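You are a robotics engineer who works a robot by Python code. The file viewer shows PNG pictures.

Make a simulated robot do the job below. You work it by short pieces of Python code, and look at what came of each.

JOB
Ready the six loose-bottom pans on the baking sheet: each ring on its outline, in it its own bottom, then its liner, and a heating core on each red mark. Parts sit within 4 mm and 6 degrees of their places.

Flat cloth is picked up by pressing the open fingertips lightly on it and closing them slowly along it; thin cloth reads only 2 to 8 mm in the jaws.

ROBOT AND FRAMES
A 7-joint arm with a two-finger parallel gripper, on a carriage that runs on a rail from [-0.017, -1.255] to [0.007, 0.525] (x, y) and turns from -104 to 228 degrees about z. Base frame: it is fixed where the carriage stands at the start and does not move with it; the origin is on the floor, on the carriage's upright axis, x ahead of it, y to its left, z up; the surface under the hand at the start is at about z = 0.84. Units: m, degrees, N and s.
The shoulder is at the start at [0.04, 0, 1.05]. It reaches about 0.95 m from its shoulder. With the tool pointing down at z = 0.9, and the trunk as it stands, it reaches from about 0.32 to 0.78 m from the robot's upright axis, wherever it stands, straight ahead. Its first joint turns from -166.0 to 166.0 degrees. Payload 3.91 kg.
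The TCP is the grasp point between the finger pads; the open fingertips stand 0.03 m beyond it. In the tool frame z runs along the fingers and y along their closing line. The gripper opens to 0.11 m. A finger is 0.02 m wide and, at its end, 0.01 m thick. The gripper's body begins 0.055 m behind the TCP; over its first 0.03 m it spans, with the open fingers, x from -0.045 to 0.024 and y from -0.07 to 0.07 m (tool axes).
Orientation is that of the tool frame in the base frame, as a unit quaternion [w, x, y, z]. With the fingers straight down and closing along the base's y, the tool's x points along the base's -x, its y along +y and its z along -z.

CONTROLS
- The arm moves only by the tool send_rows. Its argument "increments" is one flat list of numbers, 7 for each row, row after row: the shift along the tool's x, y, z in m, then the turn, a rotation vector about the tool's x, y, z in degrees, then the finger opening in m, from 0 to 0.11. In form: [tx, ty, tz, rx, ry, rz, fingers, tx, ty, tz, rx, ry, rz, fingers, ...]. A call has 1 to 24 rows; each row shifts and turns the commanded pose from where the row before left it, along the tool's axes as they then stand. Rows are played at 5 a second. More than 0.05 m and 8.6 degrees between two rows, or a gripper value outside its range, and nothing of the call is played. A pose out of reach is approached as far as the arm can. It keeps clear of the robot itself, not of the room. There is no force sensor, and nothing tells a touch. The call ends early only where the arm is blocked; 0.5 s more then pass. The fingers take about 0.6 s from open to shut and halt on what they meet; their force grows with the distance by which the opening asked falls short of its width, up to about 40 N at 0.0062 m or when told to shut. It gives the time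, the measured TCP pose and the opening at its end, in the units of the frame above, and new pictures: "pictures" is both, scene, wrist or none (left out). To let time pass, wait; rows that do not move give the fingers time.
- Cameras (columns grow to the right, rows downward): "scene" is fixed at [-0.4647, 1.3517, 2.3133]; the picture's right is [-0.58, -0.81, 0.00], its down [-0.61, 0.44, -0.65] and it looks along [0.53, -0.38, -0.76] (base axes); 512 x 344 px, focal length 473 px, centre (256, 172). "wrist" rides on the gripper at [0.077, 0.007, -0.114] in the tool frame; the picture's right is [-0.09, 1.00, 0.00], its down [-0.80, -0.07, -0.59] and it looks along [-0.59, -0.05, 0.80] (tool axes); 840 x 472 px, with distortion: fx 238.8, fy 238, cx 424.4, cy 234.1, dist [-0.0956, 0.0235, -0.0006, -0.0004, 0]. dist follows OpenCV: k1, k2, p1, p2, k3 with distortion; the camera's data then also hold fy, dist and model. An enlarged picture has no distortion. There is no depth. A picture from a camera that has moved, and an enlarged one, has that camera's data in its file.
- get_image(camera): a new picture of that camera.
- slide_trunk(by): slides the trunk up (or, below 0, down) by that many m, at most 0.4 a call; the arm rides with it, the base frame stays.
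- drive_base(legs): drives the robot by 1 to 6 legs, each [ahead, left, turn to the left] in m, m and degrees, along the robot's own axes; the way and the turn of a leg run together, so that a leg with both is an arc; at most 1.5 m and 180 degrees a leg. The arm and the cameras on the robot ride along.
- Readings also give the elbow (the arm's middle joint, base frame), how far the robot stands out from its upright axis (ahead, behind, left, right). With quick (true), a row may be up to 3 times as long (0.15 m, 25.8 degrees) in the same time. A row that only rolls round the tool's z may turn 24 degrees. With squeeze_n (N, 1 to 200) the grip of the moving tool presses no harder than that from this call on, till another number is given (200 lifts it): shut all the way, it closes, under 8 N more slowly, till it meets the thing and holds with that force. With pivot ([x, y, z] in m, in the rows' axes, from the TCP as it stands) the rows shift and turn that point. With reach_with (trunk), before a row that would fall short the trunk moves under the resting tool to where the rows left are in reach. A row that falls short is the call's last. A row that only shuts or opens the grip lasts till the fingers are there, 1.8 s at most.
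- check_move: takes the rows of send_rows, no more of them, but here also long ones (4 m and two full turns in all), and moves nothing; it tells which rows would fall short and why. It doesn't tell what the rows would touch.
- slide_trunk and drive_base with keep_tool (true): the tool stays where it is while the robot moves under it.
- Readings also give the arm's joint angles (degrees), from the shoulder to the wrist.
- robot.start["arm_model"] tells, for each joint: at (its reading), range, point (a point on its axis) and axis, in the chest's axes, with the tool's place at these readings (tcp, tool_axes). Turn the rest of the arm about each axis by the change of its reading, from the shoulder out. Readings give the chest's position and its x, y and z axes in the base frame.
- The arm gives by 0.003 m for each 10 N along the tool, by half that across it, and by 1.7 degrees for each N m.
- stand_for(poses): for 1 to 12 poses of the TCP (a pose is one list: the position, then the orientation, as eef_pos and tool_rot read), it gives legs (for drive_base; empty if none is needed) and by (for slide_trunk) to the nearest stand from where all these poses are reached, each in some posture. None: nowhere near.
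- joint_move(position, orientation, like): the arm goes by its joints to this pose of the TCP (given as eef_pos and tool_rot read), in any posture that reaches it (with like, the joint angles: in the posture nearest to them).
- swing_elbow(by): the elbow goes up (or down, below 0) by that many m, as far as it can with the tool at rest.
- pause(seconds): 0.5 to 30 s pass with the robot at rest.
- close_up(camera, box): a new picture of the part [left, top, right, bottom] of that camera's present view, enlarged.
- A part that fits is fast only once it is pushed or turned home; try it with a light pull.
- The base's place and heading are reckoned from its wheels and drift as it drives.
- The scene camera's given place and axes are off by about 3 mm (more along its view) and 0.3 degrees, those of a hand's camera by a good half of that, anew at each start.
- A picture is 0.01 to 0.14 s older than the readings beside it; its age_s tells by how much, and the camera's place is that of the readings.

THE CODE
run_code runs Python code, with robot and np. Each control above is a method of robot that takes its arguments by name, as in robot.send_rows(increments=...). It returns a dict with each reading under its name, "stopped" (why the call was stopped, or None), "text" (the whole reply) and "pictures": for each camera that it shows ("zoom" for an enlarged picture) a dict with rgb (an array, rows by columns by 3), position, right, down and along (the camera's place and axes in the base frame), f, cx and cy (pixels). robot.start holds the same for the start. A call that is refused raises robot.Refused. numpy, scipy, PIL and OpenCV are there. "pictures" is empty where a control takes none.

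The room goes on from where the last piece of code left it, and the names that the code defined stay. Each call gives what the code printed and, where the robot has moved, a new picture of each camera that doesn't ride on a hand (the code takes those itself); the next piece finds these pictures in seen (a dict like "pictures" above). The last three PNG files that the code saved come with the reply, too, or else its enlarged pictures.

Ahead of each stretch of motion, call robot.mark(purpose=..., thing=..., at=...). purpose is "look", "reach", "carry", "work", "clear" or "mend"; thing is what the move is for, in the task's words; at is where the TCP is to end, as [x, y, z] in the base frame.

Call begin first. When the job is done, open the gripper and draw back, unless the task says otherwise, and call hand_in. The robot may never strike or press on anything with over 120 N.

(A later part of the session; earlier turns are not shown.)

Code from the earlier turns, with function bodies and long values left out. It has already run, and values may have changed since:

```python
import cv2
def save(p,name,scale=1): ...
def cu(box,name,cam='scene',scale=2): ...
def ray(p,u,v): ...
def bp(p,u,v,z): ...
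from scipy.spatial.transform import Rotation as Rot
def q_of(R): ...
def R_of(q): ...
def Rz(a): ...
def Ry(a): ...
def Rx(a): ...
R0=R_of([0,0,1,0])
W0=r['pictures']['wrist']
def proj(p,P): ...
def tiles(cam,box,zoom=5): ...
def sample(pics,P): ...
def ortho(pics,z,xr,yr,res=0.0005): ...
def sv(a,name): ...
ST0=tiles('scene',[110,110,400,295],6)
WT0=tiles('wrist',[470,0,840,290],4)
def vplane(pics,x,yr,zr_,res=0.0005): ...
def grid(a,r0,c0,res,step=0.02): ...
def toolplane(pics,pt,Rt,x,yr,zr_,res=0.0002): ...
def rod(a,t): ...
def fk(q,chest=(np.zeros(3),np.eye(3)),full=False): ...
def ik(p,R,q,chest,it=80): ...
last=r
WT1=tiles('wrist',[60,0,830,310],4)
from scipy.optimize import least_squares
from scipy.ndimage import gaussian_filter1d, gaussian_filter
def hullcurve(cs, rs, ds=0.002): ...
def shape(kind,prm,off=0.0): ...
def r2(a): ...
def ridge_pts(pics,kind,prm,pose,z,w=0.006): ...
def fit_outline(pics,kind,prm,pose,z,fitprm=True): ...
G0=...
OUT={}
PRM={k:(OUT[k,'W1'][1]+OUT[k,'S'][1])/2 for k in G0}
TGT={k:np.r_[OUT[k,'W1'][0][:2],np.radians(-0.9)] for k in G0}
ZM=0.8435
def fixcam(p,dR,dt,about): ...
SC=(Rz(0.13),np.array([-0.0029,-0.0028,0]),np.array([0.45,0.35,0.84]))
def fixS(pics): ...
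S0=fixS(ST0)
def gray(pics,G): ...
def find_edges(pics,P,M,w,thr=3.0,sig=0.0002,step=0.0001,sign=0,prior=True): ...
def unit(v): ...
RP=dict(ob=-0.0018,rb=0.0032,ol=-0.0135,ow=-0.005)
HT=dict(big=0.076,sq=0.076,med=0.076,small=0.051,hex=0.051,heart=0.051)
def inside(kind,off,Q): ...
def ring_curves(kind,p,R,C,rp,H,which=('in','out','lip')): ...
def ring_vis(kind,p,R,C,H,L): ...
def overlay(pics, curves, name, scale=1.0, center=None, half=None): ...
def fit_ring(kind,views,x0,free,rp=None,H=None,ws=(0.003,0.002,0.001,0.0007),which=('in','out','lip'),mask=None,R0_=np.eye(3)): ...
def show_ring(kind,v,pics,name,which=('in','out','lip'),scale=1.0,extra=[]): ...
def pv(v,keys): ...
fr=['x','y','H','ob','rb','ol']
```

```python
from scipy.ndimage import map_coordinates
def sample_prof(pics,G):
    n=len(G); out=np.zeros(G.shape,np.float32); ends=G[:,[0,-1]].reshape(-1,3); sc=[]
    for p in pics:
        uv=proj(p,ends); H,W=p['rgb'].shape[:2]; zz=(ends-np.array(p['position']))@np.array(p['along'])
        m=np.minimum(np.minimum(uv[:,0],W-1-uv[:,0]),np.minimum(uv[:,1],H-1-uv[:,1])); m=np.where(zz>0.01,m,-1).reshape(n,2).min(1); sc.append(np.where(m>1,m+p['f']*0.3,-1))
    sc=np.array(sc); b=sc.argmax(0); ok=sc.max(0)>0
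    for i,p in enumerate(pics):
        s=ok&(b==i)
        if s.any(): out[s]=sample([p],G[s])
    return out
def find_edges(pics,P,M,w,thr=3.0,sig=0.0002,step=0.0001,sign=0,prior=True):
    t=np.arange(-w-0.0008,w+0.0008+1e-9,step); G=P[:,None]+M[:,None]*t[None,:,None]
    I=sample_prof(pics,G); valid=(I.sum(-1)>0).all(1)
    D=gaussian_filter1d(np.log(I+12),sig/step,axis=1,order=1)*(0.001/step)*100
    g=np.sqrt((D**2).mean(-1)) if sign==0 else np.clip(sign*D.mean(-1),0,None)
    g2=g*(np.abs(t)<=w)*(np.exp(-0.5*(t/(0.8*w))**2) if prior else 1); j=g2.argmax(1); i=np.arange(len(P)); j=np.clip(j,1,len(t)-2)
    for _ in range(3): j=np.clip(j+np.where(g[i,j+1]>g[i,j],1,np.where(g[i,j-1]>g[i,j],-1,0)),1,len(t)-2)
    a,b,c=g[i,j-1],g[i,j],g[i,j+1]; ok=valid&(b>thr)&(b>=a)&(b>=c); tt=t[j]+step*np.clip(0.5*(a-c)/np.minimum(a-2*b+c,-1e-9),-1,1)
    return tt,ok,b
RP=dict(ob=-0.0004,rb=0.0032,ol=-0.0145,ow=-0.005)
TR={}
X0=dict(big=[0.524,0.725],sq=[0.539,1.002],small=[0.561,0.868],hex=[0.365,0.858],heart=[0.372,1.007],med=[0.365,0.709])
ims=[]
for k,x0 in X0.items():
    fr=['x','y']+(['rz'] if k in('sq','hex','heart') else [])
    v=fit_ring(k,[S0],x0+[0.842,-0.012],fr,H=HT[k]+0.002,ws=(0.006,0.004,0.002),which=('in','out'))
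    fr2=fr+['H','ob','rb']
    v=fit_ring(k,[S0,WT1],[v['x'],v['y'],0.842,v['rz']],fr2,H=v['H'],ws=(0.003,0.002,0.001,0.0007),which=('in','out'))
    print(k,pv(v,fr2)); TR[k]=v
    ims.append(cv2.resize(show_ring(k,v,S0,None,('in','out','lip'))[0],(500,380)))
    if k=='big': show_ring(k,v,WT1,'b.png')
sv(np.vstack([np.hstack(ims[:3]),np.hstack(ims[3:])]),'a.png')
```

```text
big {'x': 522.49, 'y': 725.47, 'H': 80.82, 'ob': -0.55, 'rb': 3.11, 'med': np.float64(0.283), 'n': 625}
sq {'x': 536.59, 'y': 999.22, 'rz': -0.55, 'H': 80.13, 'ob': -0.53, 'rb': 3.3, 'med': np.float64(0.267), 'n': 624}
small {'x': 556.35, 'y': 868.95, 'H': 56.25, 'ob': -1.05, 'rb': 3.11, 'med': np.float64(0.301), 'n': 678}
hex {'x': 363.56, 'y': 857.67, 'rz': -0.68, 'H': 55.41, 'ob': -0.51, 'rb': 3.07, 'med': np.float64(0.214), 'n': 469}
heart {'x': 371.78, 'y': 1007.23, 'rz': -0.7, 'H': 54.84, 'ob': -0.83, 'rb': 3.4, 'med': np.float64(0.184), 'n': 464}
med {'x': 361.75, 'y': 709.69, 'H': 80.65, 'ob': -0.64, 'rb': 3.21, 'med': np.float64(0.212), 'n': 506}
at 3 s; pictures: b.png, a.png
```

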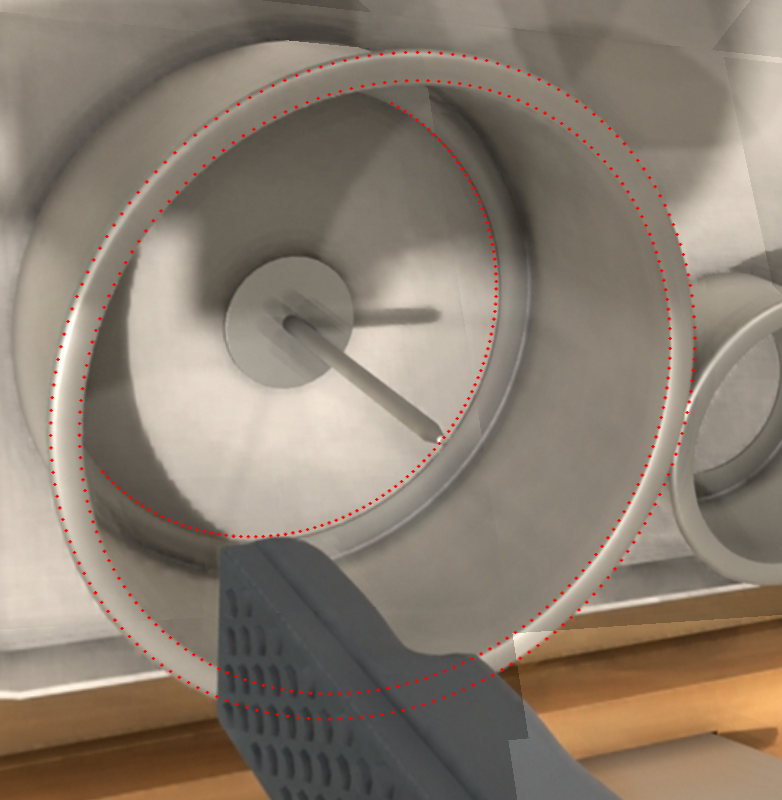

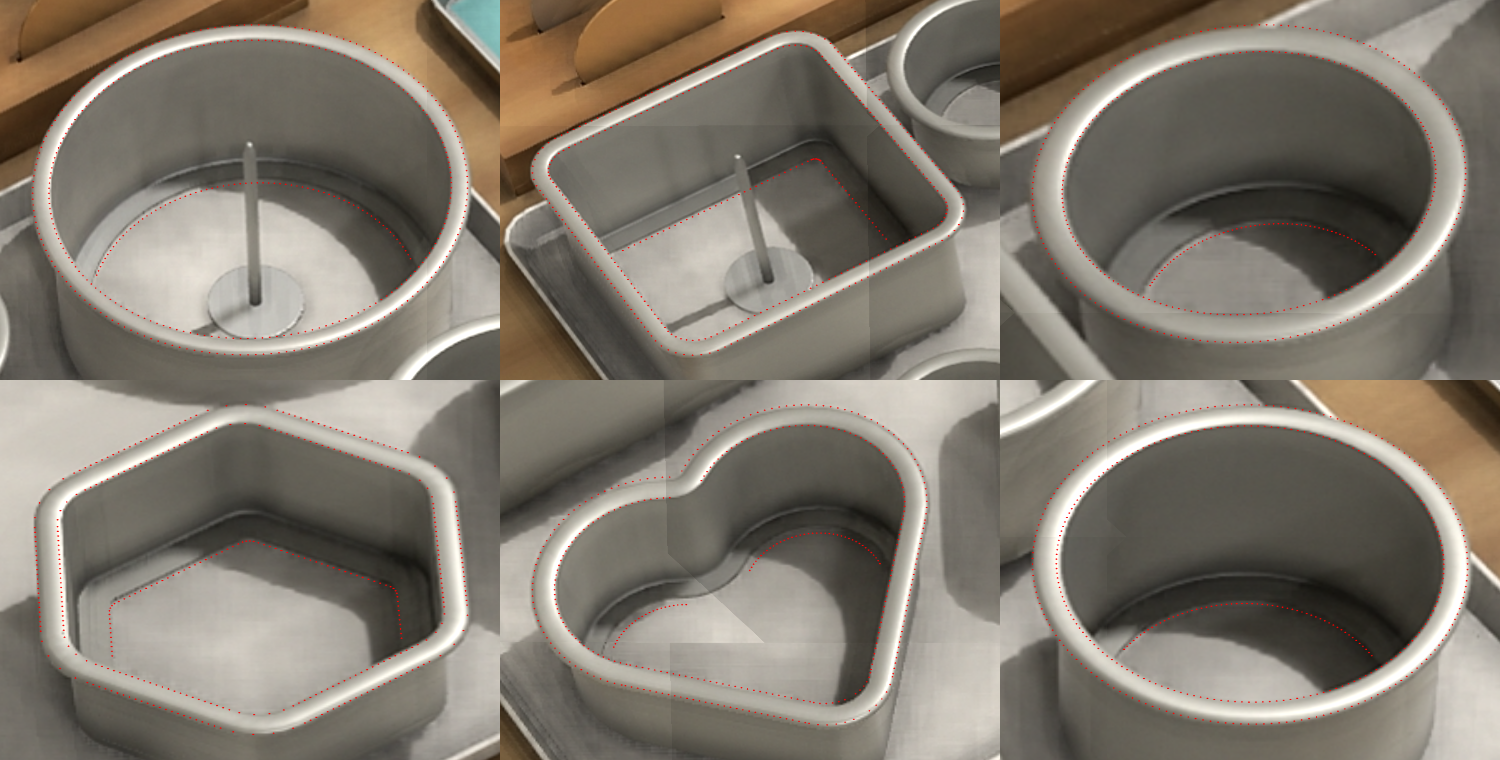

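```python
def slerp(Ra,Rb,t): return Ra@Rot.from_rotvec(Rot.from_matrix(Ra.T@Rb).as_rotvec()*t).as_matrix()
def ang(Ra,Rb): return np.degrees(np.linalg.norm(Rot.from_matrix(Ra.T@Rb).as_rotvec()))
def lerp(A,B,t): return (A[0]+(B[0]-A[0])*t,slerp(A[1],B[1],t))
CMD=dict(p=np.array([0.4717,0.5632,1.1405]),R=Rz(-0.55)@R0,g=0.11)
def wp(p,R=None,g=None,v=0.24,b=0.04,w=41): return dict(p=np.array(p,float),R=R,g=g,v=v,b=b,w=w)
def plan(wps,start=None,tacc=0.5):
    s=start or CMD; K=[(s['p'],s['R'])]; g=s['g']; gs=[]
    for w in wps:
        K.append((w['p'],K[-1][1] if w['R'] is None else w['R'])); g=g if w['g'] is None else w['g']; gs.append(g)
    n=len(wps); L=[max(np.linalg.norm(K[i+1][0]-K[i][0]),ang(K[i][1],K[i+1][1])/170,1e-6) for i in range(n)]
    D=[(K[0],0)]; t0=0
    for i in range(n):
        t1=1 if i==n-1 else 1-min(wps[i]['b']/L[i],max(1-t0,0) if i==0 else 0.5)
        for t in np.linspace(t0,t1,25)[1:]: D.append((lerp(K[i],K[i+1],t),i))
        if i<n-1:
            t0=min(wps[i]['b']/L[i+1],0.5 if i+1<n-1 else 0.9); A=lerp(K[i],K[i+1],t1); B=lerp(K[i+1],K[i+2],t0)
            for t in np.linspace(0,1,17)[1:]: D.append((lerp(lerp(A,K[i+1],t),lerp(K[i+1],B,t),t),i if t<0.5 else i+1))
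    dp=np.array([np.linalg.norm(D[j+1][0][0]-D[j][0][0]) for j in range(len(D)-1)]); da=np.array([ang(D[j][0][1],D[j+1][0][1]) for j in range(len(D)-1)])
    ds=np.maximum(np.maximum(dp/0.24,da/41),1e-9)
    vm=ds/np.maximum(np.maximum(dp/np.array([wps[d[1]]['v'] for d in D[1:]]),da/np.array([wps[d[1]]['w'] for d in D[1:]])),ds)
    v=np.r_[0,np.minimum(vm[:-1],vm[1:]),0]
    for j in range(len(ds)): v[j+1]=min(v[j+1],np.sqrt(v[j]**2+2*ds[j]/tacc))
    for j in range(len(ds)-1,-1,-1): v[j]=min(v[j],np.sqrt(v[j+1]**2+2*ds[j]/tacc))
    T=np.r_[0,np.cumsum(2*ds/np.maximum(v[1:]+v[:-1],1e-6))]; N=max(1,int(np.ceil(T[-1]/0.2))); out=[]
    for t in np.linspace(0,T[-1],N+1)[1:]:
        j=min(np.searchsorted(T,t-1e-9)-1,len(ds)-1); j=max(j,0); p,R=lerp(D[j][0],D[j+1][0],min(1,(t-T[j])/(T[j+1]-T[j]))); out.append((p,R,gs[D[j+1][1]]))
    return out
def rows_of(poses,start=None):
    s=start or CMD; p,R=s['p'],s['R']; rows=[]
    for P,Q,g in poses:
        rows.append(np.r_[R.T@(P-p),np.degrees(Rot.from_matrix(R.T@Q).as_rotvec()),g]); p,R=P,Q
    return np.array(rows)
def check(poses):
    if len(poses)>24: poses=[poses[i] for i in np.unique(np.linspace(0,len(poses)-1,24).round().astype(int))]
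    return robot.check_move(increments=rows_of(poses).ravel().tolist())['text']
LOG=[]
def report(r):
    global last; last=r; p=np.array(r['eef_pos']); R=R_of(r['tool_rot'])
    print('t',r['time'],'pos',p.round(4),'err mm',((p-CMD['p'])*1000).round(1),'rot err',np.degrees(Rot.from_matrix(R@CMD['R'].T).as_rotvec()).round(2),'open',r['opening'],'q',r['joint angles'],'chest z',r['chest position'][2],'stopped',r['stopped'])
def play(poses,force=False,**kw):
    if not force:
        c=check(poses)
        if 'every row' not in c: raise RuntimeError(c)
    nc=int(np.ceil(len(poses)/24)); idx=np.linspace(0,len(poses),nc+1).round().astype(int)
    for a,b in zip(idx[:-1],idx[1:]):
        r=robot.send_rows(increments=rows_of(poses[a:b]).ravel().tolist(),**kw)
        CMD.update(p=poses[b-1][0],R=poses[b-1][1],g=poses[b-1][2]); LOG.append((dict(CMD),r))
        if r['stopped'] or 'short' in r['text']: print(r['text']); report(r); raise RuntimeError('stopped')
    report(r); return r
def go(wps,**kw): return play(plan(wps),**kw)
def grip(g,**kw): return play([(CMD['p'],CMD['R'],g)],force=True,**kw)
def mark(purpose,thing,at): robot.mark(purpose=purpose,thing=thing,at=[round(float(a),4) for a in at])
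def wrist(name=None,scale=1.5):
    w=robot.get_image(camera='wrist')['pictures']['wrist']
    if name: save(w,name,scale)
    return w
def wtiles(P,zoom=4,pad=8,w=None,cam='wrist'):
    w=w or robot.get_image(camera=cam)['pictures'][cam]; uv=proj(w,P); Wd,Ht=(840,472) if cam=='wrist' else (512,344)
    b=[max(uv[:,0].min()-pad,0),max(uv[:,1].min()-pad,0),min(uv[:,0].max()+pad,Wd),min(uv[:,1].max()+pad,Ht)]
    return tiles(cam,b,zoom)
def ringbox(kind,p,R=np.eye(3),off=0.008):
    P,_=shape(kind,PRM[kind],off); return np.vstack([np.c_[P,np.full(len(P),z)]@R.T+p for z in(0,HT[kind])])
HT=dict(big=0.078,sq=0.078,med=0.078,small=0.053,hex=0.053,heart=0.053); RP['ob']=-0.0006
pin=np.array([0.5225,0.7255-0.0800,0.922+0.002])
mark('reach','large round ring',pin)
go([wp(pin+[0,0,0.065],R0,0.026)])
w=wrist('a.png')
T=wtiles(ringbox('big',np.array([0.5225,0.7255,0.844])),3,w=w); WT2=T; W2=w
fr=['x','y','z','H','ob','rb','ol']
v=fit_ring('big',[T],[0.5225,0.7255,0.844],['x','y'],ws=(0.004,0.002))
v=fit_ring('big',[T],[v['x'],v['y'],0.844],['x','y','H','ob','rb','ol'],ws=(0.002,0.001,0.0006)); print(pv(v,fr)); show_ring('big',v,T,'b.png',('in','out','lip','wall'))
```

```text
t 5.0 pos [0.5229 0.6475 0.9912] err mm [0.4 2.  2.2] rot err [-0.11  0.23  0.  ] open 0.0261 q [-32.9, 24.4, -23.1, 104.7, 11.5, 53.4, 4.2] chest z 1.0508 stopped None
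{'x': 522.19, 'y': 724.45, 'z': 844.0, 'H': 80.25, 'ob': -0.39, 'rb': 3.5, 'ol': -14.62, 'med': np.float64(0.089), 'n': 428}
at 5 s; pictures: scene, a.png, b.png
```

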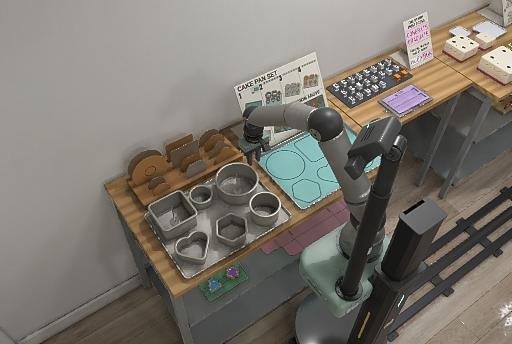

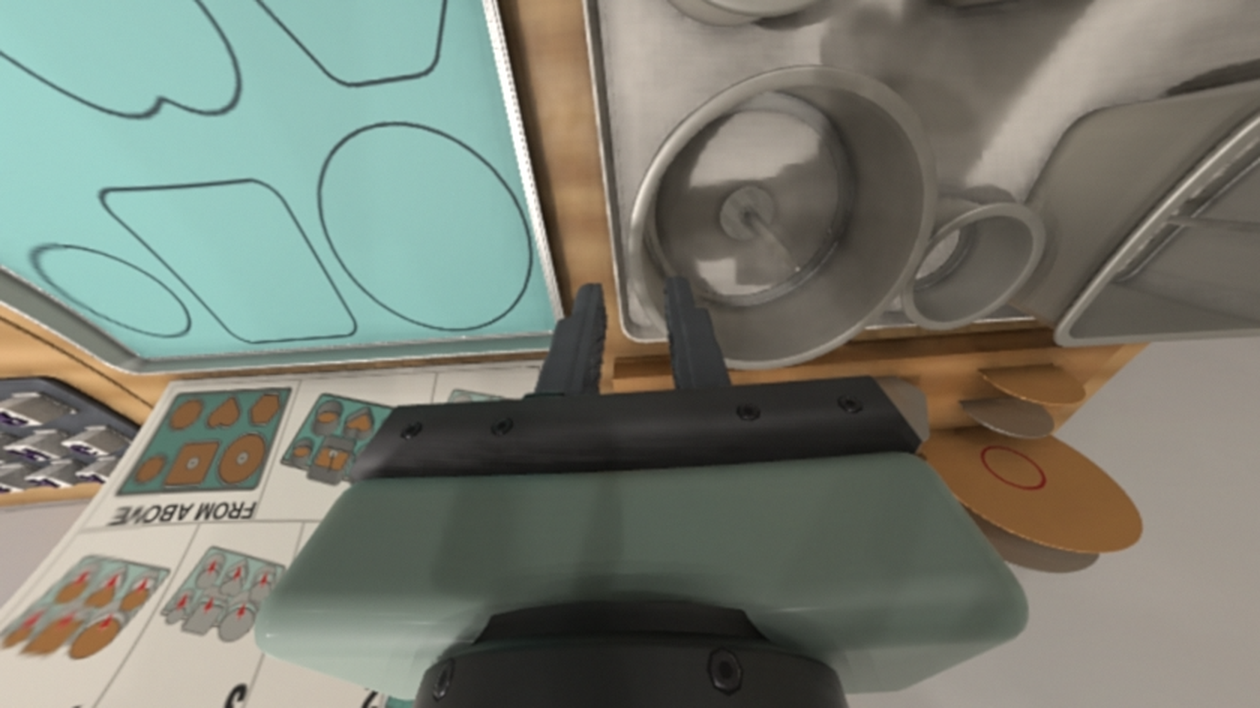

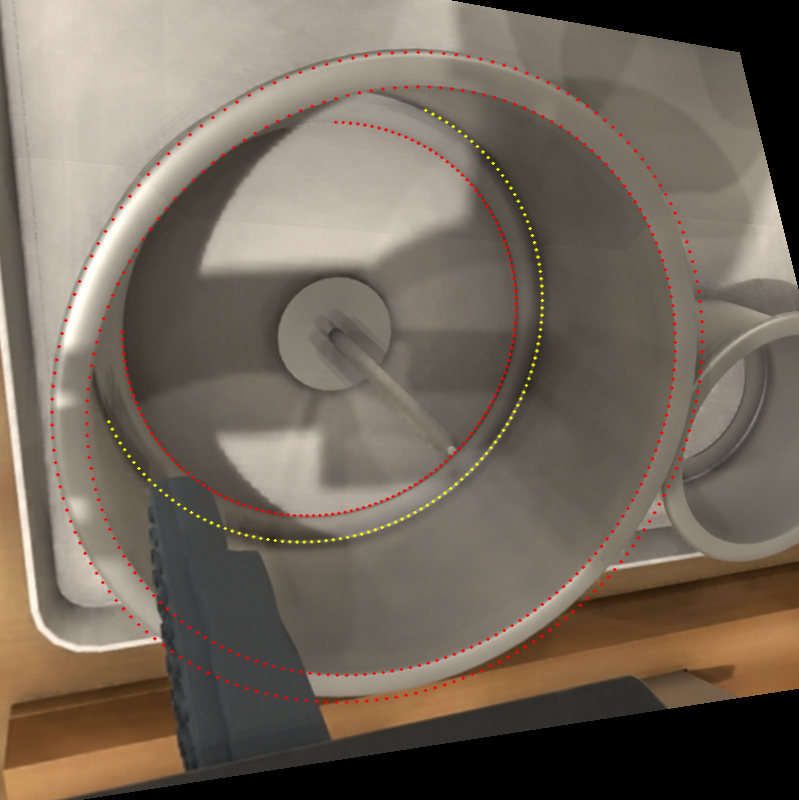

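```python
XC_R=np.array([R0.T@W0['right'],R0.T@W0['down'],R0.T@W0['along']]).T; XC_R=Rot.from_matrix(XC_R).as_matrix(); XC_p=np.array([0.0771,0.0068,-0.1145])
def camR(w): return Rot.from_matrix(np.array([w['right'],w['down'],w['along']]).T).as_matrix()
def tool_from(w):
    R=camR(w)@XC_R.T; return np.array(w['position'])-R@XC_p,R
w=wrist(); p,R=tool_from(w); print(p.round(4),((p-CMD['p'])*1000).round(1),np.degrees(Rot.from_matrix(R@CMD['R'].T).as_rotvec()).round(2),w['age_s'],W2['position'],w['position'])
def ring_curves(kind,p,R,C,rp,H,which=('in','out','lip')):
    out={}
    def w3(P,z): return np.c_[P,np.full(len(P),z)]@R.T+p
    P,N=shape(kind,PRM[kind],rp['ob']); B=w3(P,H-rp['rv']); N3=np.c_[N,np.zeros(len(N))]@R.T; T=np.cross(R[:,2],N3)
    m=unit(np.cross(T,B-C)); m*=np.sign((m*N3).sum(1))[:,None]
    e=np.sqrt((rp['rb']*(m*N3).sum(1))**2+(rp['rv']*(m@R[:,2]))**2)[:,None]
    if 'out' in which: out['out']=(B+m*e,m)
    if 'in' in which: out['in']=(B-m*e,m)
    for nm,o,z in(('lip','ol',0.0003),('wall','ow',0.0015)):
        if nm in which:
            P,N=shape(kind,PRM[kind],rp[o]); L=w3(P,z); N3=np.c_[N,np.zeros(len(N))]@R.T; T=np.cross(R[:,2],N3)
            m=unit(np.cross(T,L-C)); m*=np.sign((m*N3).sum(1))[:,None]; out[nm]=(L,m)
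    return out
RP['rv']=0.002
def fingermask(p,R,g):
    def f(P,C):
        Pl=(P-p)@R; Cl=(C-p)@R; ok=np.ones(len(P),bool)
        for t in np.linspace(0.02,1,60):
            Q=Cl+(Pl-Cl)*t; ay=np.abs(Q[:,1])
            ok&=~((np.abs(Q[:,0])<0.012)&(ay>g/2-0.002)&(ay<g/2+np.where(Q[:,2]>0.002,0.012,0.017))&(Q[:,2]<0.032))
            ok&=~((Q[:,0]<0.027)&(Q[:,0]>-0.047)&(ay<0.062)&(Q[:,2]<-0.053))
        return ok
    return f
fr=['x','y','z','H','ob','rb','rv','ol']
v=fit_ring('big',[WT2],[0.5222,0.7245,0.844],['x','y'],ws=(0.002,),mask=fingermask(p,R,0.026))
v=fit_ring('big',[WT2],[v['x'],v['y'],0.844],['x','y','H','ob','rb','rv','ol'],ws=(0.0015,0.001,0.0006),mask=fingermask(p,R,0.026)); print(pv(v,fr)); show_ring('big',v,WT2,'b.png',('in','out','lip','wall'),1.3)
for nm,T in(('W1',WT1),('S',S0)):
    v2=fit_ring('big',[T],[v['x'],v['y'],0.844],['x','y','z'],rp={k:v[k] for k in RP},H=v['H'],ws=(0.002,0.001,0.0006)); print(nm,pv(v2,fr))
o=fit_outline([w],'big',PRM['big'],TGT['big'],ZM); print(o)
```

```text
[0.5226 0.6453 0.9915] [ 0.1 -0.2  2.5] [-0.09  0.15 -0.04] 0.023 [0.4458 0.6523 1.1062] [0.4458 0.6523 1.1062]
{'x': 522.18, 'y': 724.48, 'z': 844.0, 'H': 76.4, 'ob': -0.35, 'rb': 3.52, 'rv': 0.88, 'ol': -14.64, 'med': np.float64(0.072), 'n': 428}
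W1 {'x': 523.29, 'y': 725.89, 'z': 843.22, 'H': 76.4, 'ob': -0.35, 'rb': 3.52, 'rv': 0.88, 'ol': -14.64, 'med': np.float64(0.101), 'n': 415}
S {'x': 522.98, 'y': 724.93, 'z': 843.49, 'H': 76.4, 'ob': -0.35, 'rb': 3.52, 'rv': 0.88, 'ol': -14.64, 'med': np.float64(0.173), 'n': 404}
(array([ 0.52033294,  0.48317635, -0.00325731]), array([0.08062425]), 117, np.float64(0.14618193905182755))
at 5 s; pictures: b.png
```

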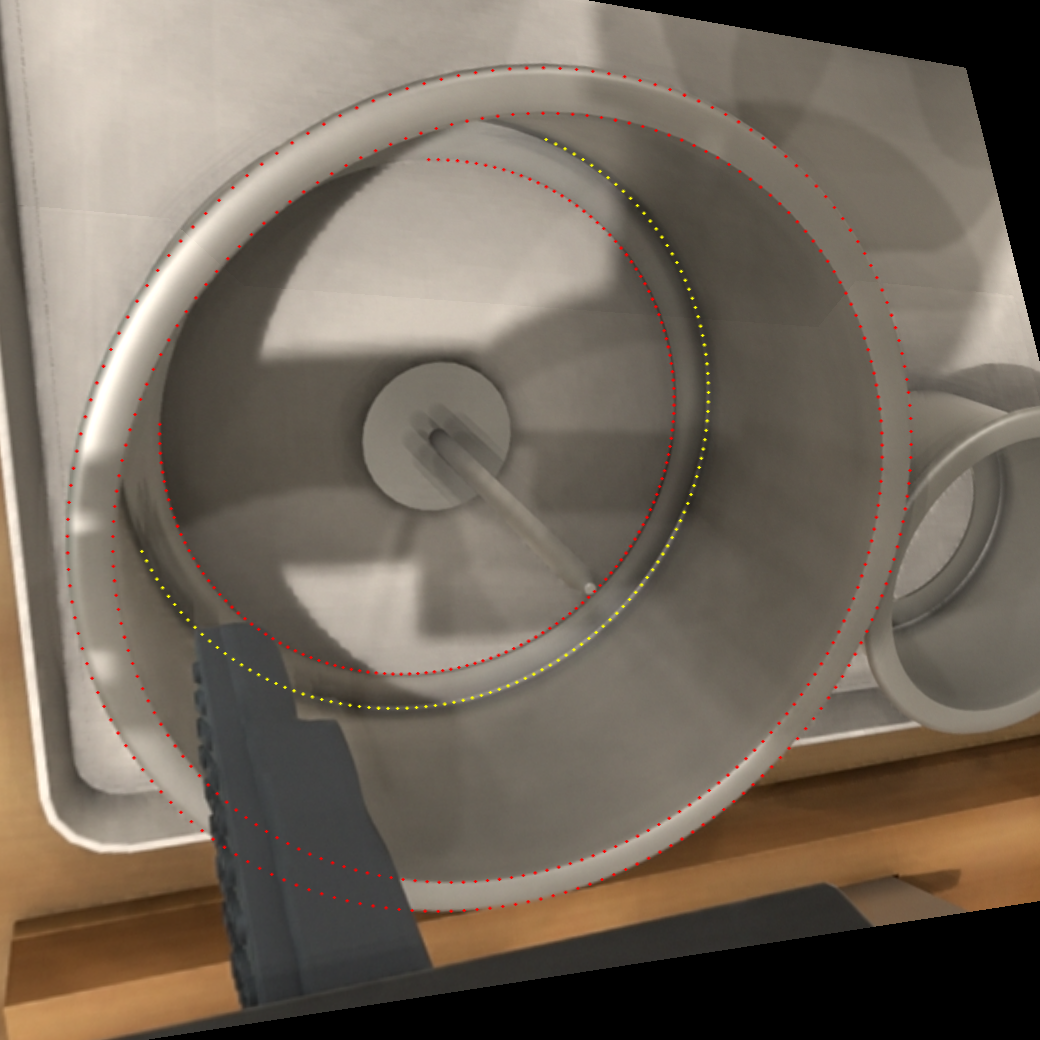

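```python
RP=dict(ob=-0.00035,rb=0.0035,rv=0.0009,ol=-0.0146,ow=-0.0044)
HT=dict(big=0.0764,sq=0.0764,med=0.0764,small=0.0514,hex=0.0514,heart=0.0514)
def sync(w):
    p,R=tool_from(w); print('sync',((p-CMD['p'])*1000).round(1),np.degrees(Rot.from_matrix(R@CMD['R'].T).as_rotvec()).round(2)); CMD.update(p=p,R=R)
sync(w)
ringp=np.array([v['x'],v['y'],0.844]); pin=ringp+[0,-0.0803,0.0764+0.03-0.046]
go([wp(pin,R0,v=0.12)])
grip(0.0)
HOLD=dict(p=CMD['R'].T@(ringp-CMD['p']),R=CMD['R'].T)
tgt=np.r_[TGT['big'][:2],ZM]-R0@HOLD['p']
mark('carry','large round ring',tgt)
go([wp(pin+[0,0,0.118],v=0.15)])
def held_ring(kind,name='b.png',ws=(0.006,0.004,0.002,0.001,0.0006)):
    w=wrist(); p,R=tool_from(w); pr=p+R@HOLD['p']; Rr=R@HOLD['R']
    T=wtiles(ringbox(kind,pr,Rr),3,w=w,pad=15)
    fr=['x','y','z','rx','ry']+(['rz'] if kind in('sq','hex','heart') else [])
    v=fit_ring(kind,[T],pr,fr,ws=ws,mask=fingermask(p,R,last['opening']),R0_=Rr)
    print('held',pv(v,fr),'moved',((v['p']-pr)*1000).round(1)); show_ring(kind,v,T,name,scale=1.0)
    return w,T,v,dict(p=R.T@(v['p']-p),R=R.T@v['R'])
w,T,v,h=held_ring('big'); save(w,'a.png',1.5)
```

```text
sync [ 0.1 -0.2  2.5] [-0.09  0.15 -0.04]
t 6.5 pos [0.5196 0.6437 0.9031] err mm [-2.6 -0.5 -1.3] rot err [ 0.23  0.11 -0.  ] open 0.0261 q [-30.5, 32.0, -20.8, 109.1, 16.7, 41.8, -0.4] chest z 1.0481 stopped None
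t 7.3 pos [0.5209 0.644  0.9039] err mm [-1.3 -0.2 -0.5] rot err [ 0.34 -0.34 -0.11] open 0.0075 q [-30.6, 31.7, -20.7, 109.4, 16.8, 41.3, -0.3] chest z 1.0481 stopped None
t 8.8 pos [0.5211 0.6427 1.0192] err mm [-1.1 -1.5 -3.2] rot err [-0.23  0.    0.11] open 0.007 q [-33.5, 21.6, -23.9, 103.5, 10.1, 57.0, 5.0] chest z 1.0481 stopped None
held {'x': 521.29, 'y': 720.81, 'z': 956.24, 'rx': -1.22, 'ry': -0.11, 'med': np.float64(0.072), 'n': 309} moved [ 0.2 -2.4 -2.6]
at 9 s; pictures: scene, b.png, a.png
```

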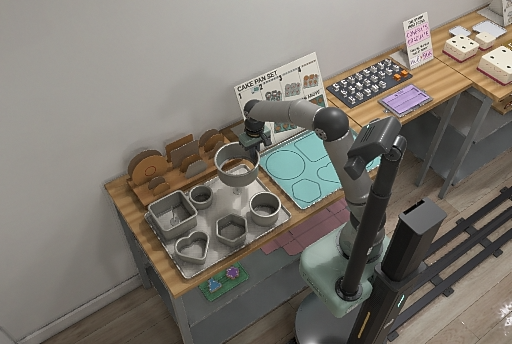

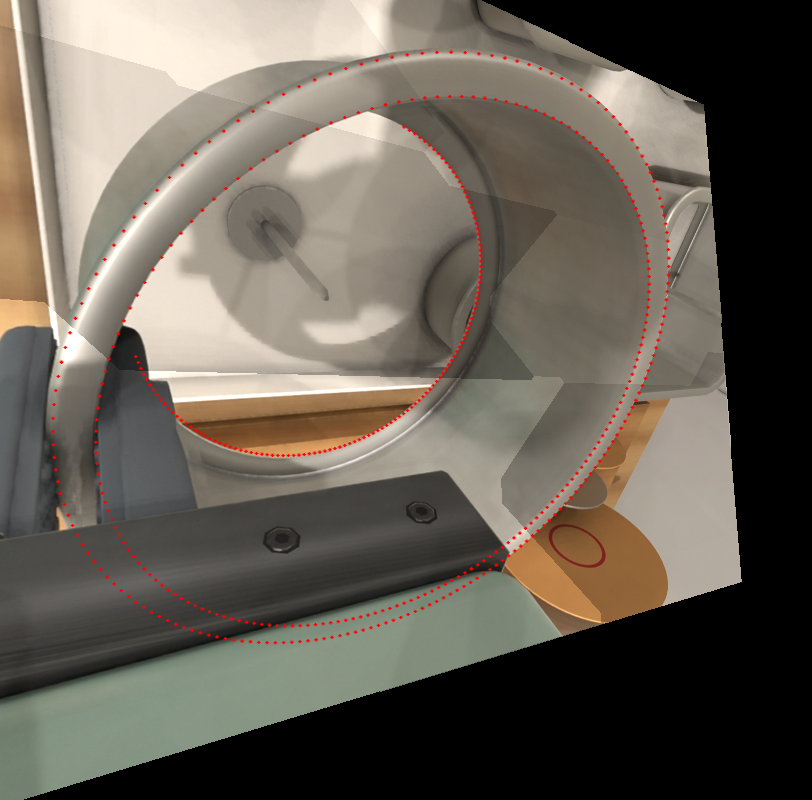

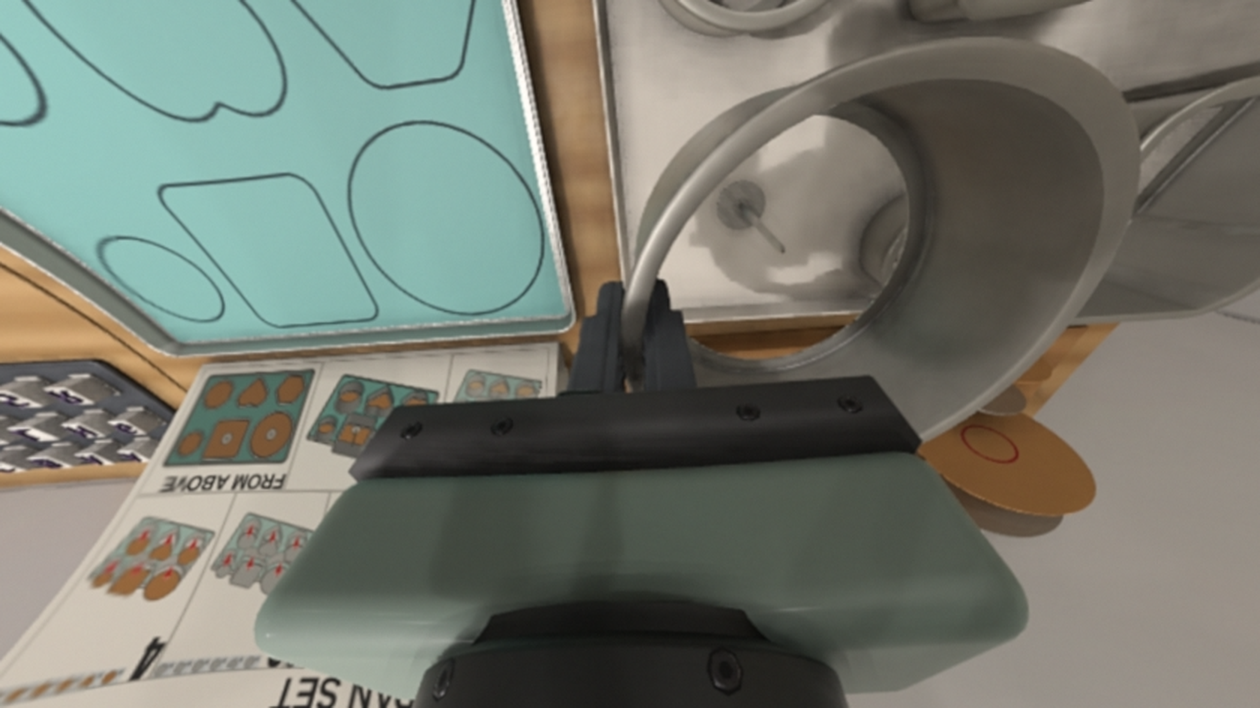

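```python
def fit_sheet(pics,kinds,mask=None,init=(0,0,0,0),freez=True):
    c0=np.array([0.45,0.35]); x=np.array(init,float); C=np.array(pics[0]['position'])
    def pose(k,x): return np.r_[r2(x[2])@(TGT[k][:2]-c0)+c0+x[:2],TGT[k][2]+x[2]]
    for w in (0.006,0.004):
        ob=[]; z=ZM+x[3]
        for k in kinds:
            Q,idx=ridge_pts(pics,k,PRM[k],pose(k,x),z,w)
            if len(Q)==0: continue
            Q3=np.c_[Q,np.full(len(Q),z)]
            if mask is not None: m=mask(Q3,C); Q3=Q3[m]; idx=idx[m]
            ob.append((k,Q3,idx))
        def res(x):
            r=[]
            for k,Q3,idx in ob:
                P,N=shape(k,PRM[k]); ps=pose(k,x); R=r2(ps[2]); P=P[idx]@R.T+ps[:2]; N=N[idx]@R.T
                Q=C+(Q3-C)*((ZM+x[3]-C[2])/(Q3[:,2:3]-C[2])); r.append(((Q[:,:2]-P)*N).sum(1)*1000)
            return np.concatenate(r+[[x[3]*(0 if freez else 1e5)]])
        s=least_squares(res,x,loss='cauchy',f_scale=0.3,x_scale=0.001); x=s.x
    print('sheet',(x[[0,1,3]]*1000).round(2),np.degrees(x[2]).round(2),'med',np.median(np.abs(s.fun)).round(2),[(k,len(q)) for k,q,_ in ob])
    return {k:pose(k,x) for k in TGT},ZM+x[3]
HOLD=h
def tool_for(pr,Rr): R=Rr@HOLD['R'].T; return pr-R@HOLD['p'],R
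def level(R):  # nearest level orientation
    a=np.cross(R[:,2],[0,0,1]); return Rot.from_rotvec(a).as_matrix()@R
Rr=level(R0@HOLD['R']); pt_,Rt_=tool_for(np.r_[TGT['big'][:2],ZM],Rr)
go([wp([pt_[0],pt_[1],CMD['p'][2]],Rt_,b=0.06),wp(pt_+[0,0,0.032],v=0.15)])
w,T,v,h=held_ring('big',ws=(0.002,0.001,0.0006)); save(w,'a.png',1.5)
TS=tiles('wrist',[150,0,640,250],3)
tg,zm=fit_sheet(TS,['big','sq','hex','heart','small'],fingermask(*tool_from(w),0.007))
print(tg['big'],v['p'],zm)
```

```text
t 11.3 pos [0.5215 0.4046 0.9342] err mm [ 0.2 -0.9 -2.7] rot err [-0.07  0.    0.23] open 0.007 q [-5.6, 30.2, -25.5, 107.4, 18.8, 46.8, -30.7] chest z 1.0498 stopped None
held {'x': 522.51, 'y': 481.57, 'z': 872.3, 'rx': -1.05, 'ry': 0.22, 'med': np.float64(0.079), 'n': 311} moved [-0.4 -2.1  0.3]
sheet [ 0.65 -0.19  0.2 ] -0.01 med 0.09 [('big', 94), ('sq', 147), ('hex', 27), ('heart', 58), ('small', 180)]
[ 0.52203961  0.48449319 -0.01595991] [0.52250608 0.48156685 0.87230458] 0.8436993640275424
at 11 s; pictures: scene, b.png, a.png
```

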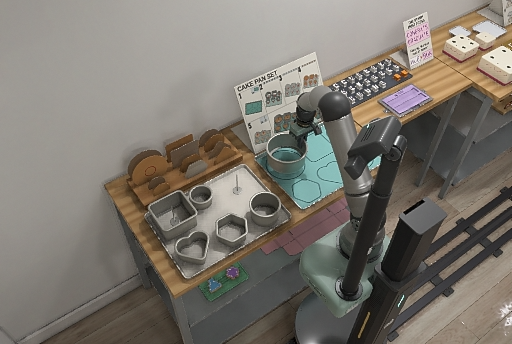

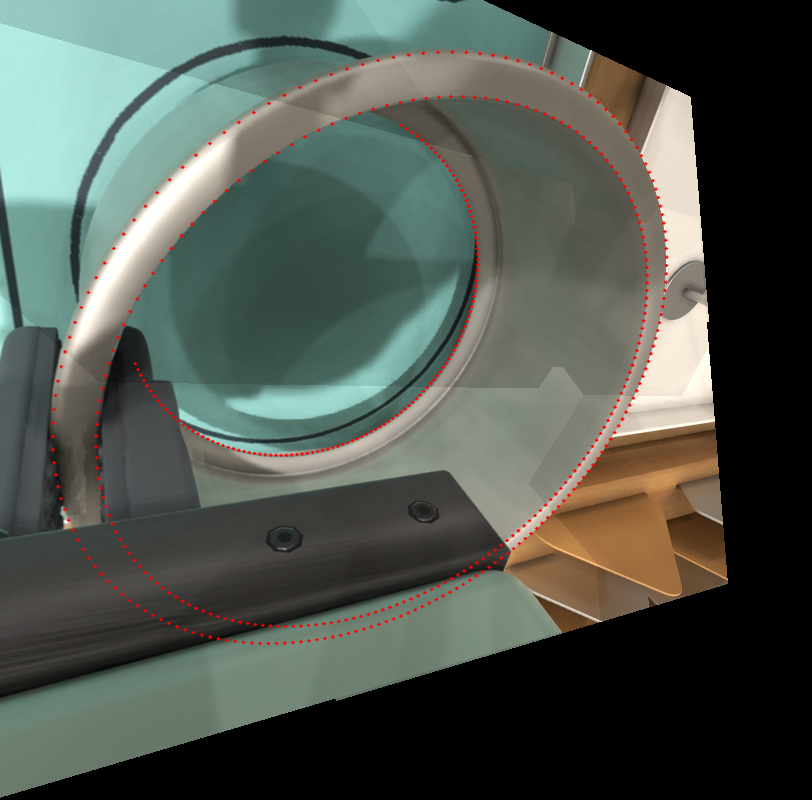

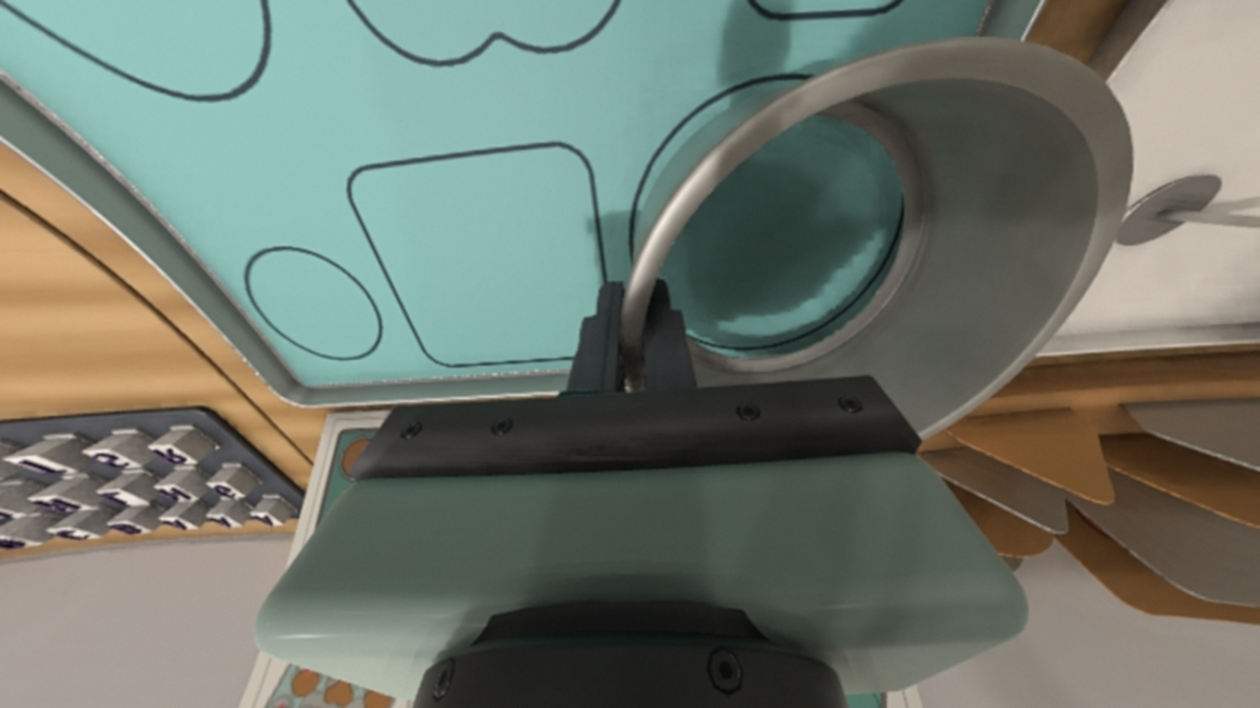

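```python
def set_ring(kind,w,v,h,tg,zm):
    global HOLD
    sync(w); HOLD=h; Rr=level(v['R'])
    if kind in('sq','hex','heart'): Rr=Rz(np.degrees(tg[kind][2]))
    pt_,Rt_=tool_for(np.r_[tg[kind][:2],zm+0.0001],Rr); hh=CMD['p'][2]-pt_[2]
    go([wp(pt_+[0,0,hh*0.55],Rt_,v=0.08,b=0.008),wp(pt_,v=0.05)])
    mark('clear',NAME[kind]+' ring',pt_+[0,0,0.07])
    grip(0.022)
NAME=dict(big='large round',sq='square',med='medium round',small='small round',hex='hexagon',heart='heart')
set_ring('big',w,v,h,tg,zm)
RING={}
def check_ring(kind,name='b.png',kinds=None):
    w=wrist(); p,R=tool_from(w); m=fingermask(p,R,last['opening'])
    TS=wtiles(np.vstack([ringbox(k,np.r_[TGT[k][:2],ZM]) for k in (kinds or TGT)]),3,w=w)
    tg,zm=fit_sheet(TS,kinds or list(TGT),m)
    fr=['x','y']+(['rz'] if kind in('sq','hex','heart') else [])
    v=fit_ring(kind,[TS],np.r_[tg[kind][:2],zm,tg[kind][2]],fr,ws=(0.004,0.002,0.001,0.0006),mask=m)
    d=v['p'][:2]-tg[kind][:2]; da=v['rz']-tg[kind][2]; print(kind,'off outline mm',(d*1000).round(2),'deg',np.degrees(da).round(2),'med',round(v['med'],3),v['n'])
    RING[kind]=TGT[kind]+np.r_[d,da]; show_ring(kind,v,TS,name); return w,TS
w,TS=check_ring('big',kinds=['big','sq','hex','heart','small'])
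```

```text
sync [ 1.5 -1.  -3.4] [-0.05 -0.17  0.14]
t 12.4 pos [0.5205 0.4067 0.9042] err mm [-1.8  0.4  0.7] rot err [ 0.02 -0.01  0.09] open 0.007 q [-5.0, 33.1, -25.1, 108.4, 22.8, 44.0, -34.2] chest z 1.0498 stopped None
t 12.9 pos [0.5214 0.4086 0.9043] err mm [-0.9  2.3  0.8] rot err [ 0.02 -0.01  0.09] open 0.0222 q [-5.0, 33.0, -25.1, 108.6, 22.8, 43.9, -34.1] chest z 1.0498 stopped None
sheet [ 0.52  0.12 -0.09] 0.02 med 0.11 [('big', 55), ('sq', 106), ('heart', 52), ('small', 178)]
big off outline mm [-1.99 -0.29] deg 0.0 med 0.255 133
at 13 s; pictures: scene, b.png
```

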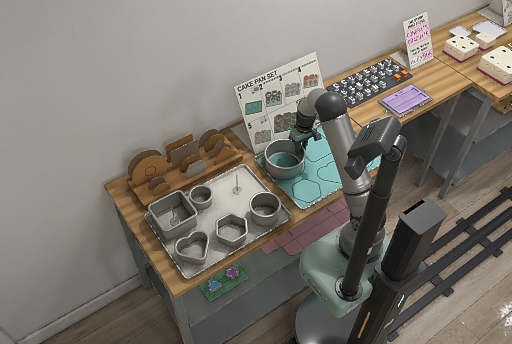

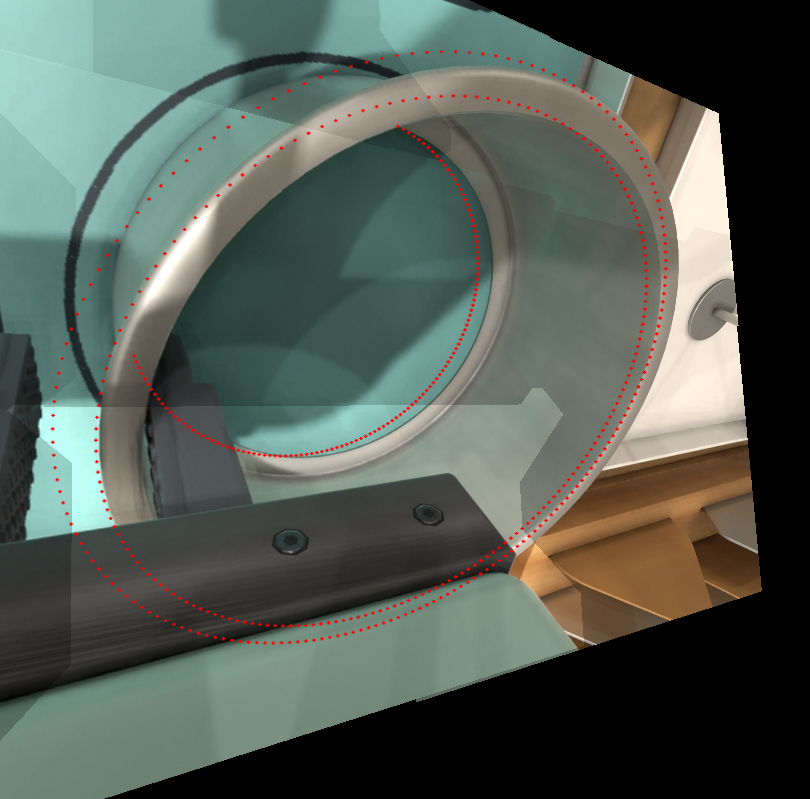

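```python
w=wrist('a.png'); p,R=tool_from(w); m=fingermask(p,R,0.022)
TS=tiles('wrist',[330,0,800,300],3)
fr=['x','y','z','rx','ry']
v=fit_ring('big',[TS],np.r_[0.522,0.491,ZM],fr,ws=(0.004,0.003,0.002,0.001,0.0006),mask=m); print(pv(v,fr),p); show_ring('big',v,TS,'b.png')
z=cu([255,125,325,185],'c.png')
```

```text
{'x': 521.9, 'y': 493.61, 'z': 842.27, 'rx': 0.34, 'ry': -0.5, 'med': np.float64(0.082), 'n': 312} [0.52109626 0.40772099 0.90385052]
at 13 s; pictures: a.png, b.png, c.png
```

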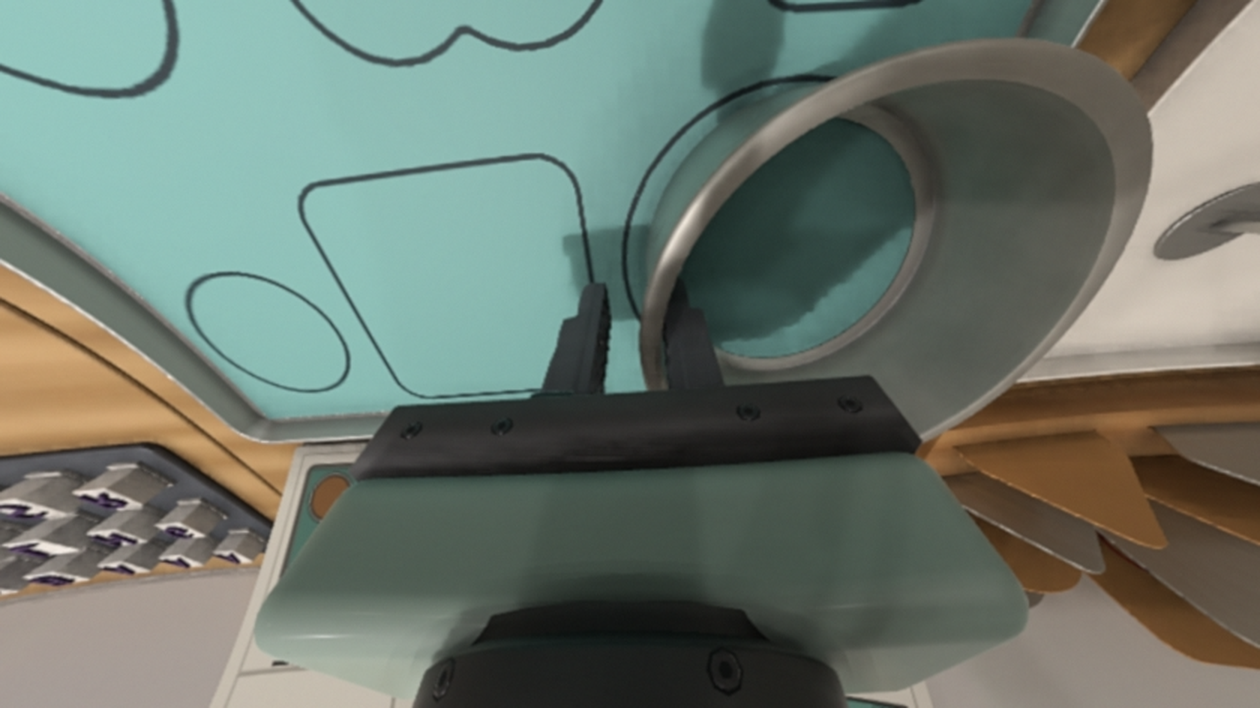

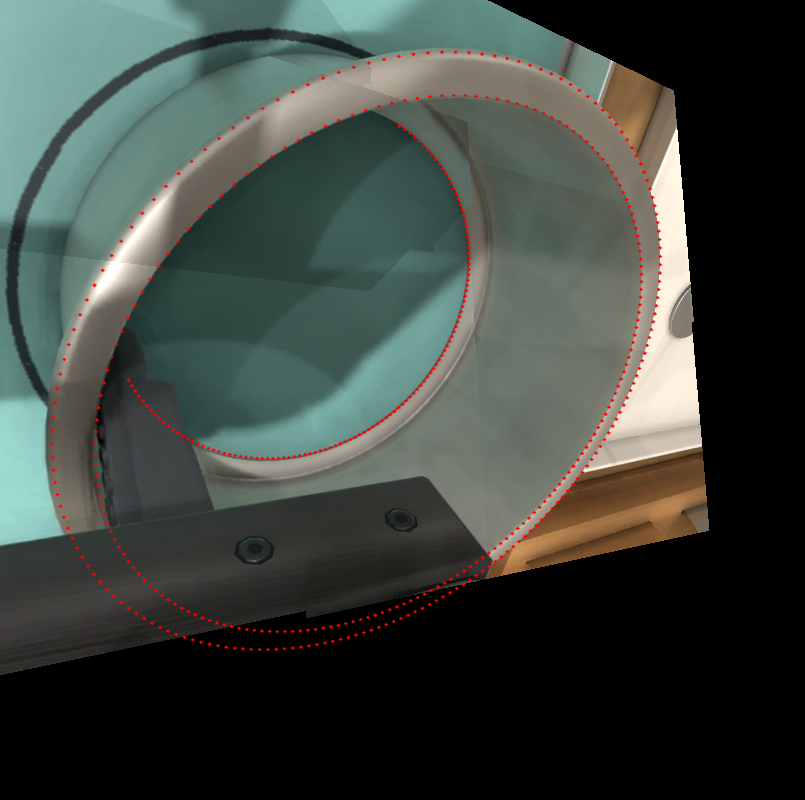

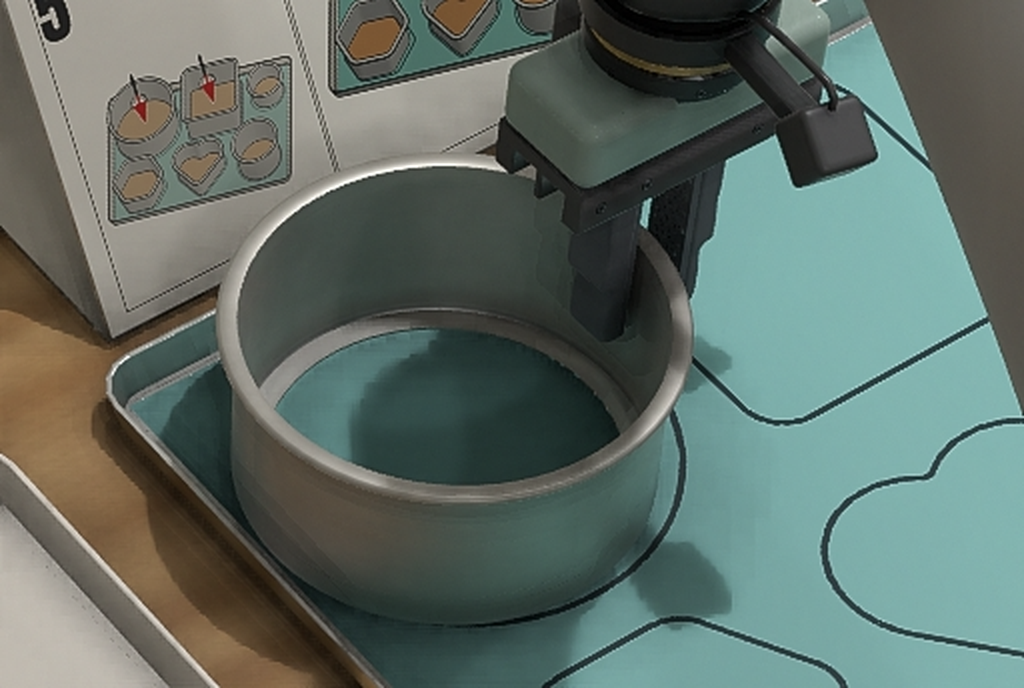

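```python
sync(w)
p0=CMD['p'].copy()
mark('mend','large round ring',p0+[0.0005,-0.0095,0])
go([wp(p0+[0.0005,-0.0095,0],v=0.02)])
def meas_big(y0):
    w=wrist(); p,R=tool_from(w); m=fingermask(p,R,last['opening'])
    TS=tiles('wrist',[150,0,800,300],3)
    tg,zm=fit_sheet(TS,['big','sq','hex','heart','small'],m)
    v=fit_ring('big',[TS],np.r_[0.522,y0,ZM],['x','y','z','rx','ry'],ws=(0.004,0.003,0.002,0.001,0.0006),mask=m); print(pv(v,fr),p,'off',((v['p'][:2]-tg['big'][:2])*1000).round(2),'rel tool',((v['p']-p)*1000).round(1)); show_ring('big',v,TS,'b.png')
    return w,v,tg
w,v,tg=meas_big(0.485)
z=cu([370,170,480,275],'c.png','wrist',1.5)
```

```text
sync [-1.2  1.4  0.4] [ 0.02 -0.13  0.05]
t 14.0 pos [0.5213 0.3995 0.9028] err mm [-0.3  1.3 -1.1] rot err [0.01 0.13 0.04] open 0.0223 q [-3.8, 33.5, -25.0, 107.8, 22.8, 44.3, -35.1] chest z 1.0498 stopped None
sheet [-1.26  0.23 -0.06] 0.08 med 0.11 [('big', 43), ('sq', 112), ('heart', 50), ('small', 133)]
{'x': 520.75, 'y': 484.98, 'z': 842.33, 'rx': 0.33, 'ry': -0.22, 'med': np.float64(0.085), 'n': 312} [0.52090236 0.39858896 0.90344698] off [ 0.85 -0.04] rel tool [ -0.2  86.4 -61.1]
at 14 s; pictures: scene, b.png, c.png
```

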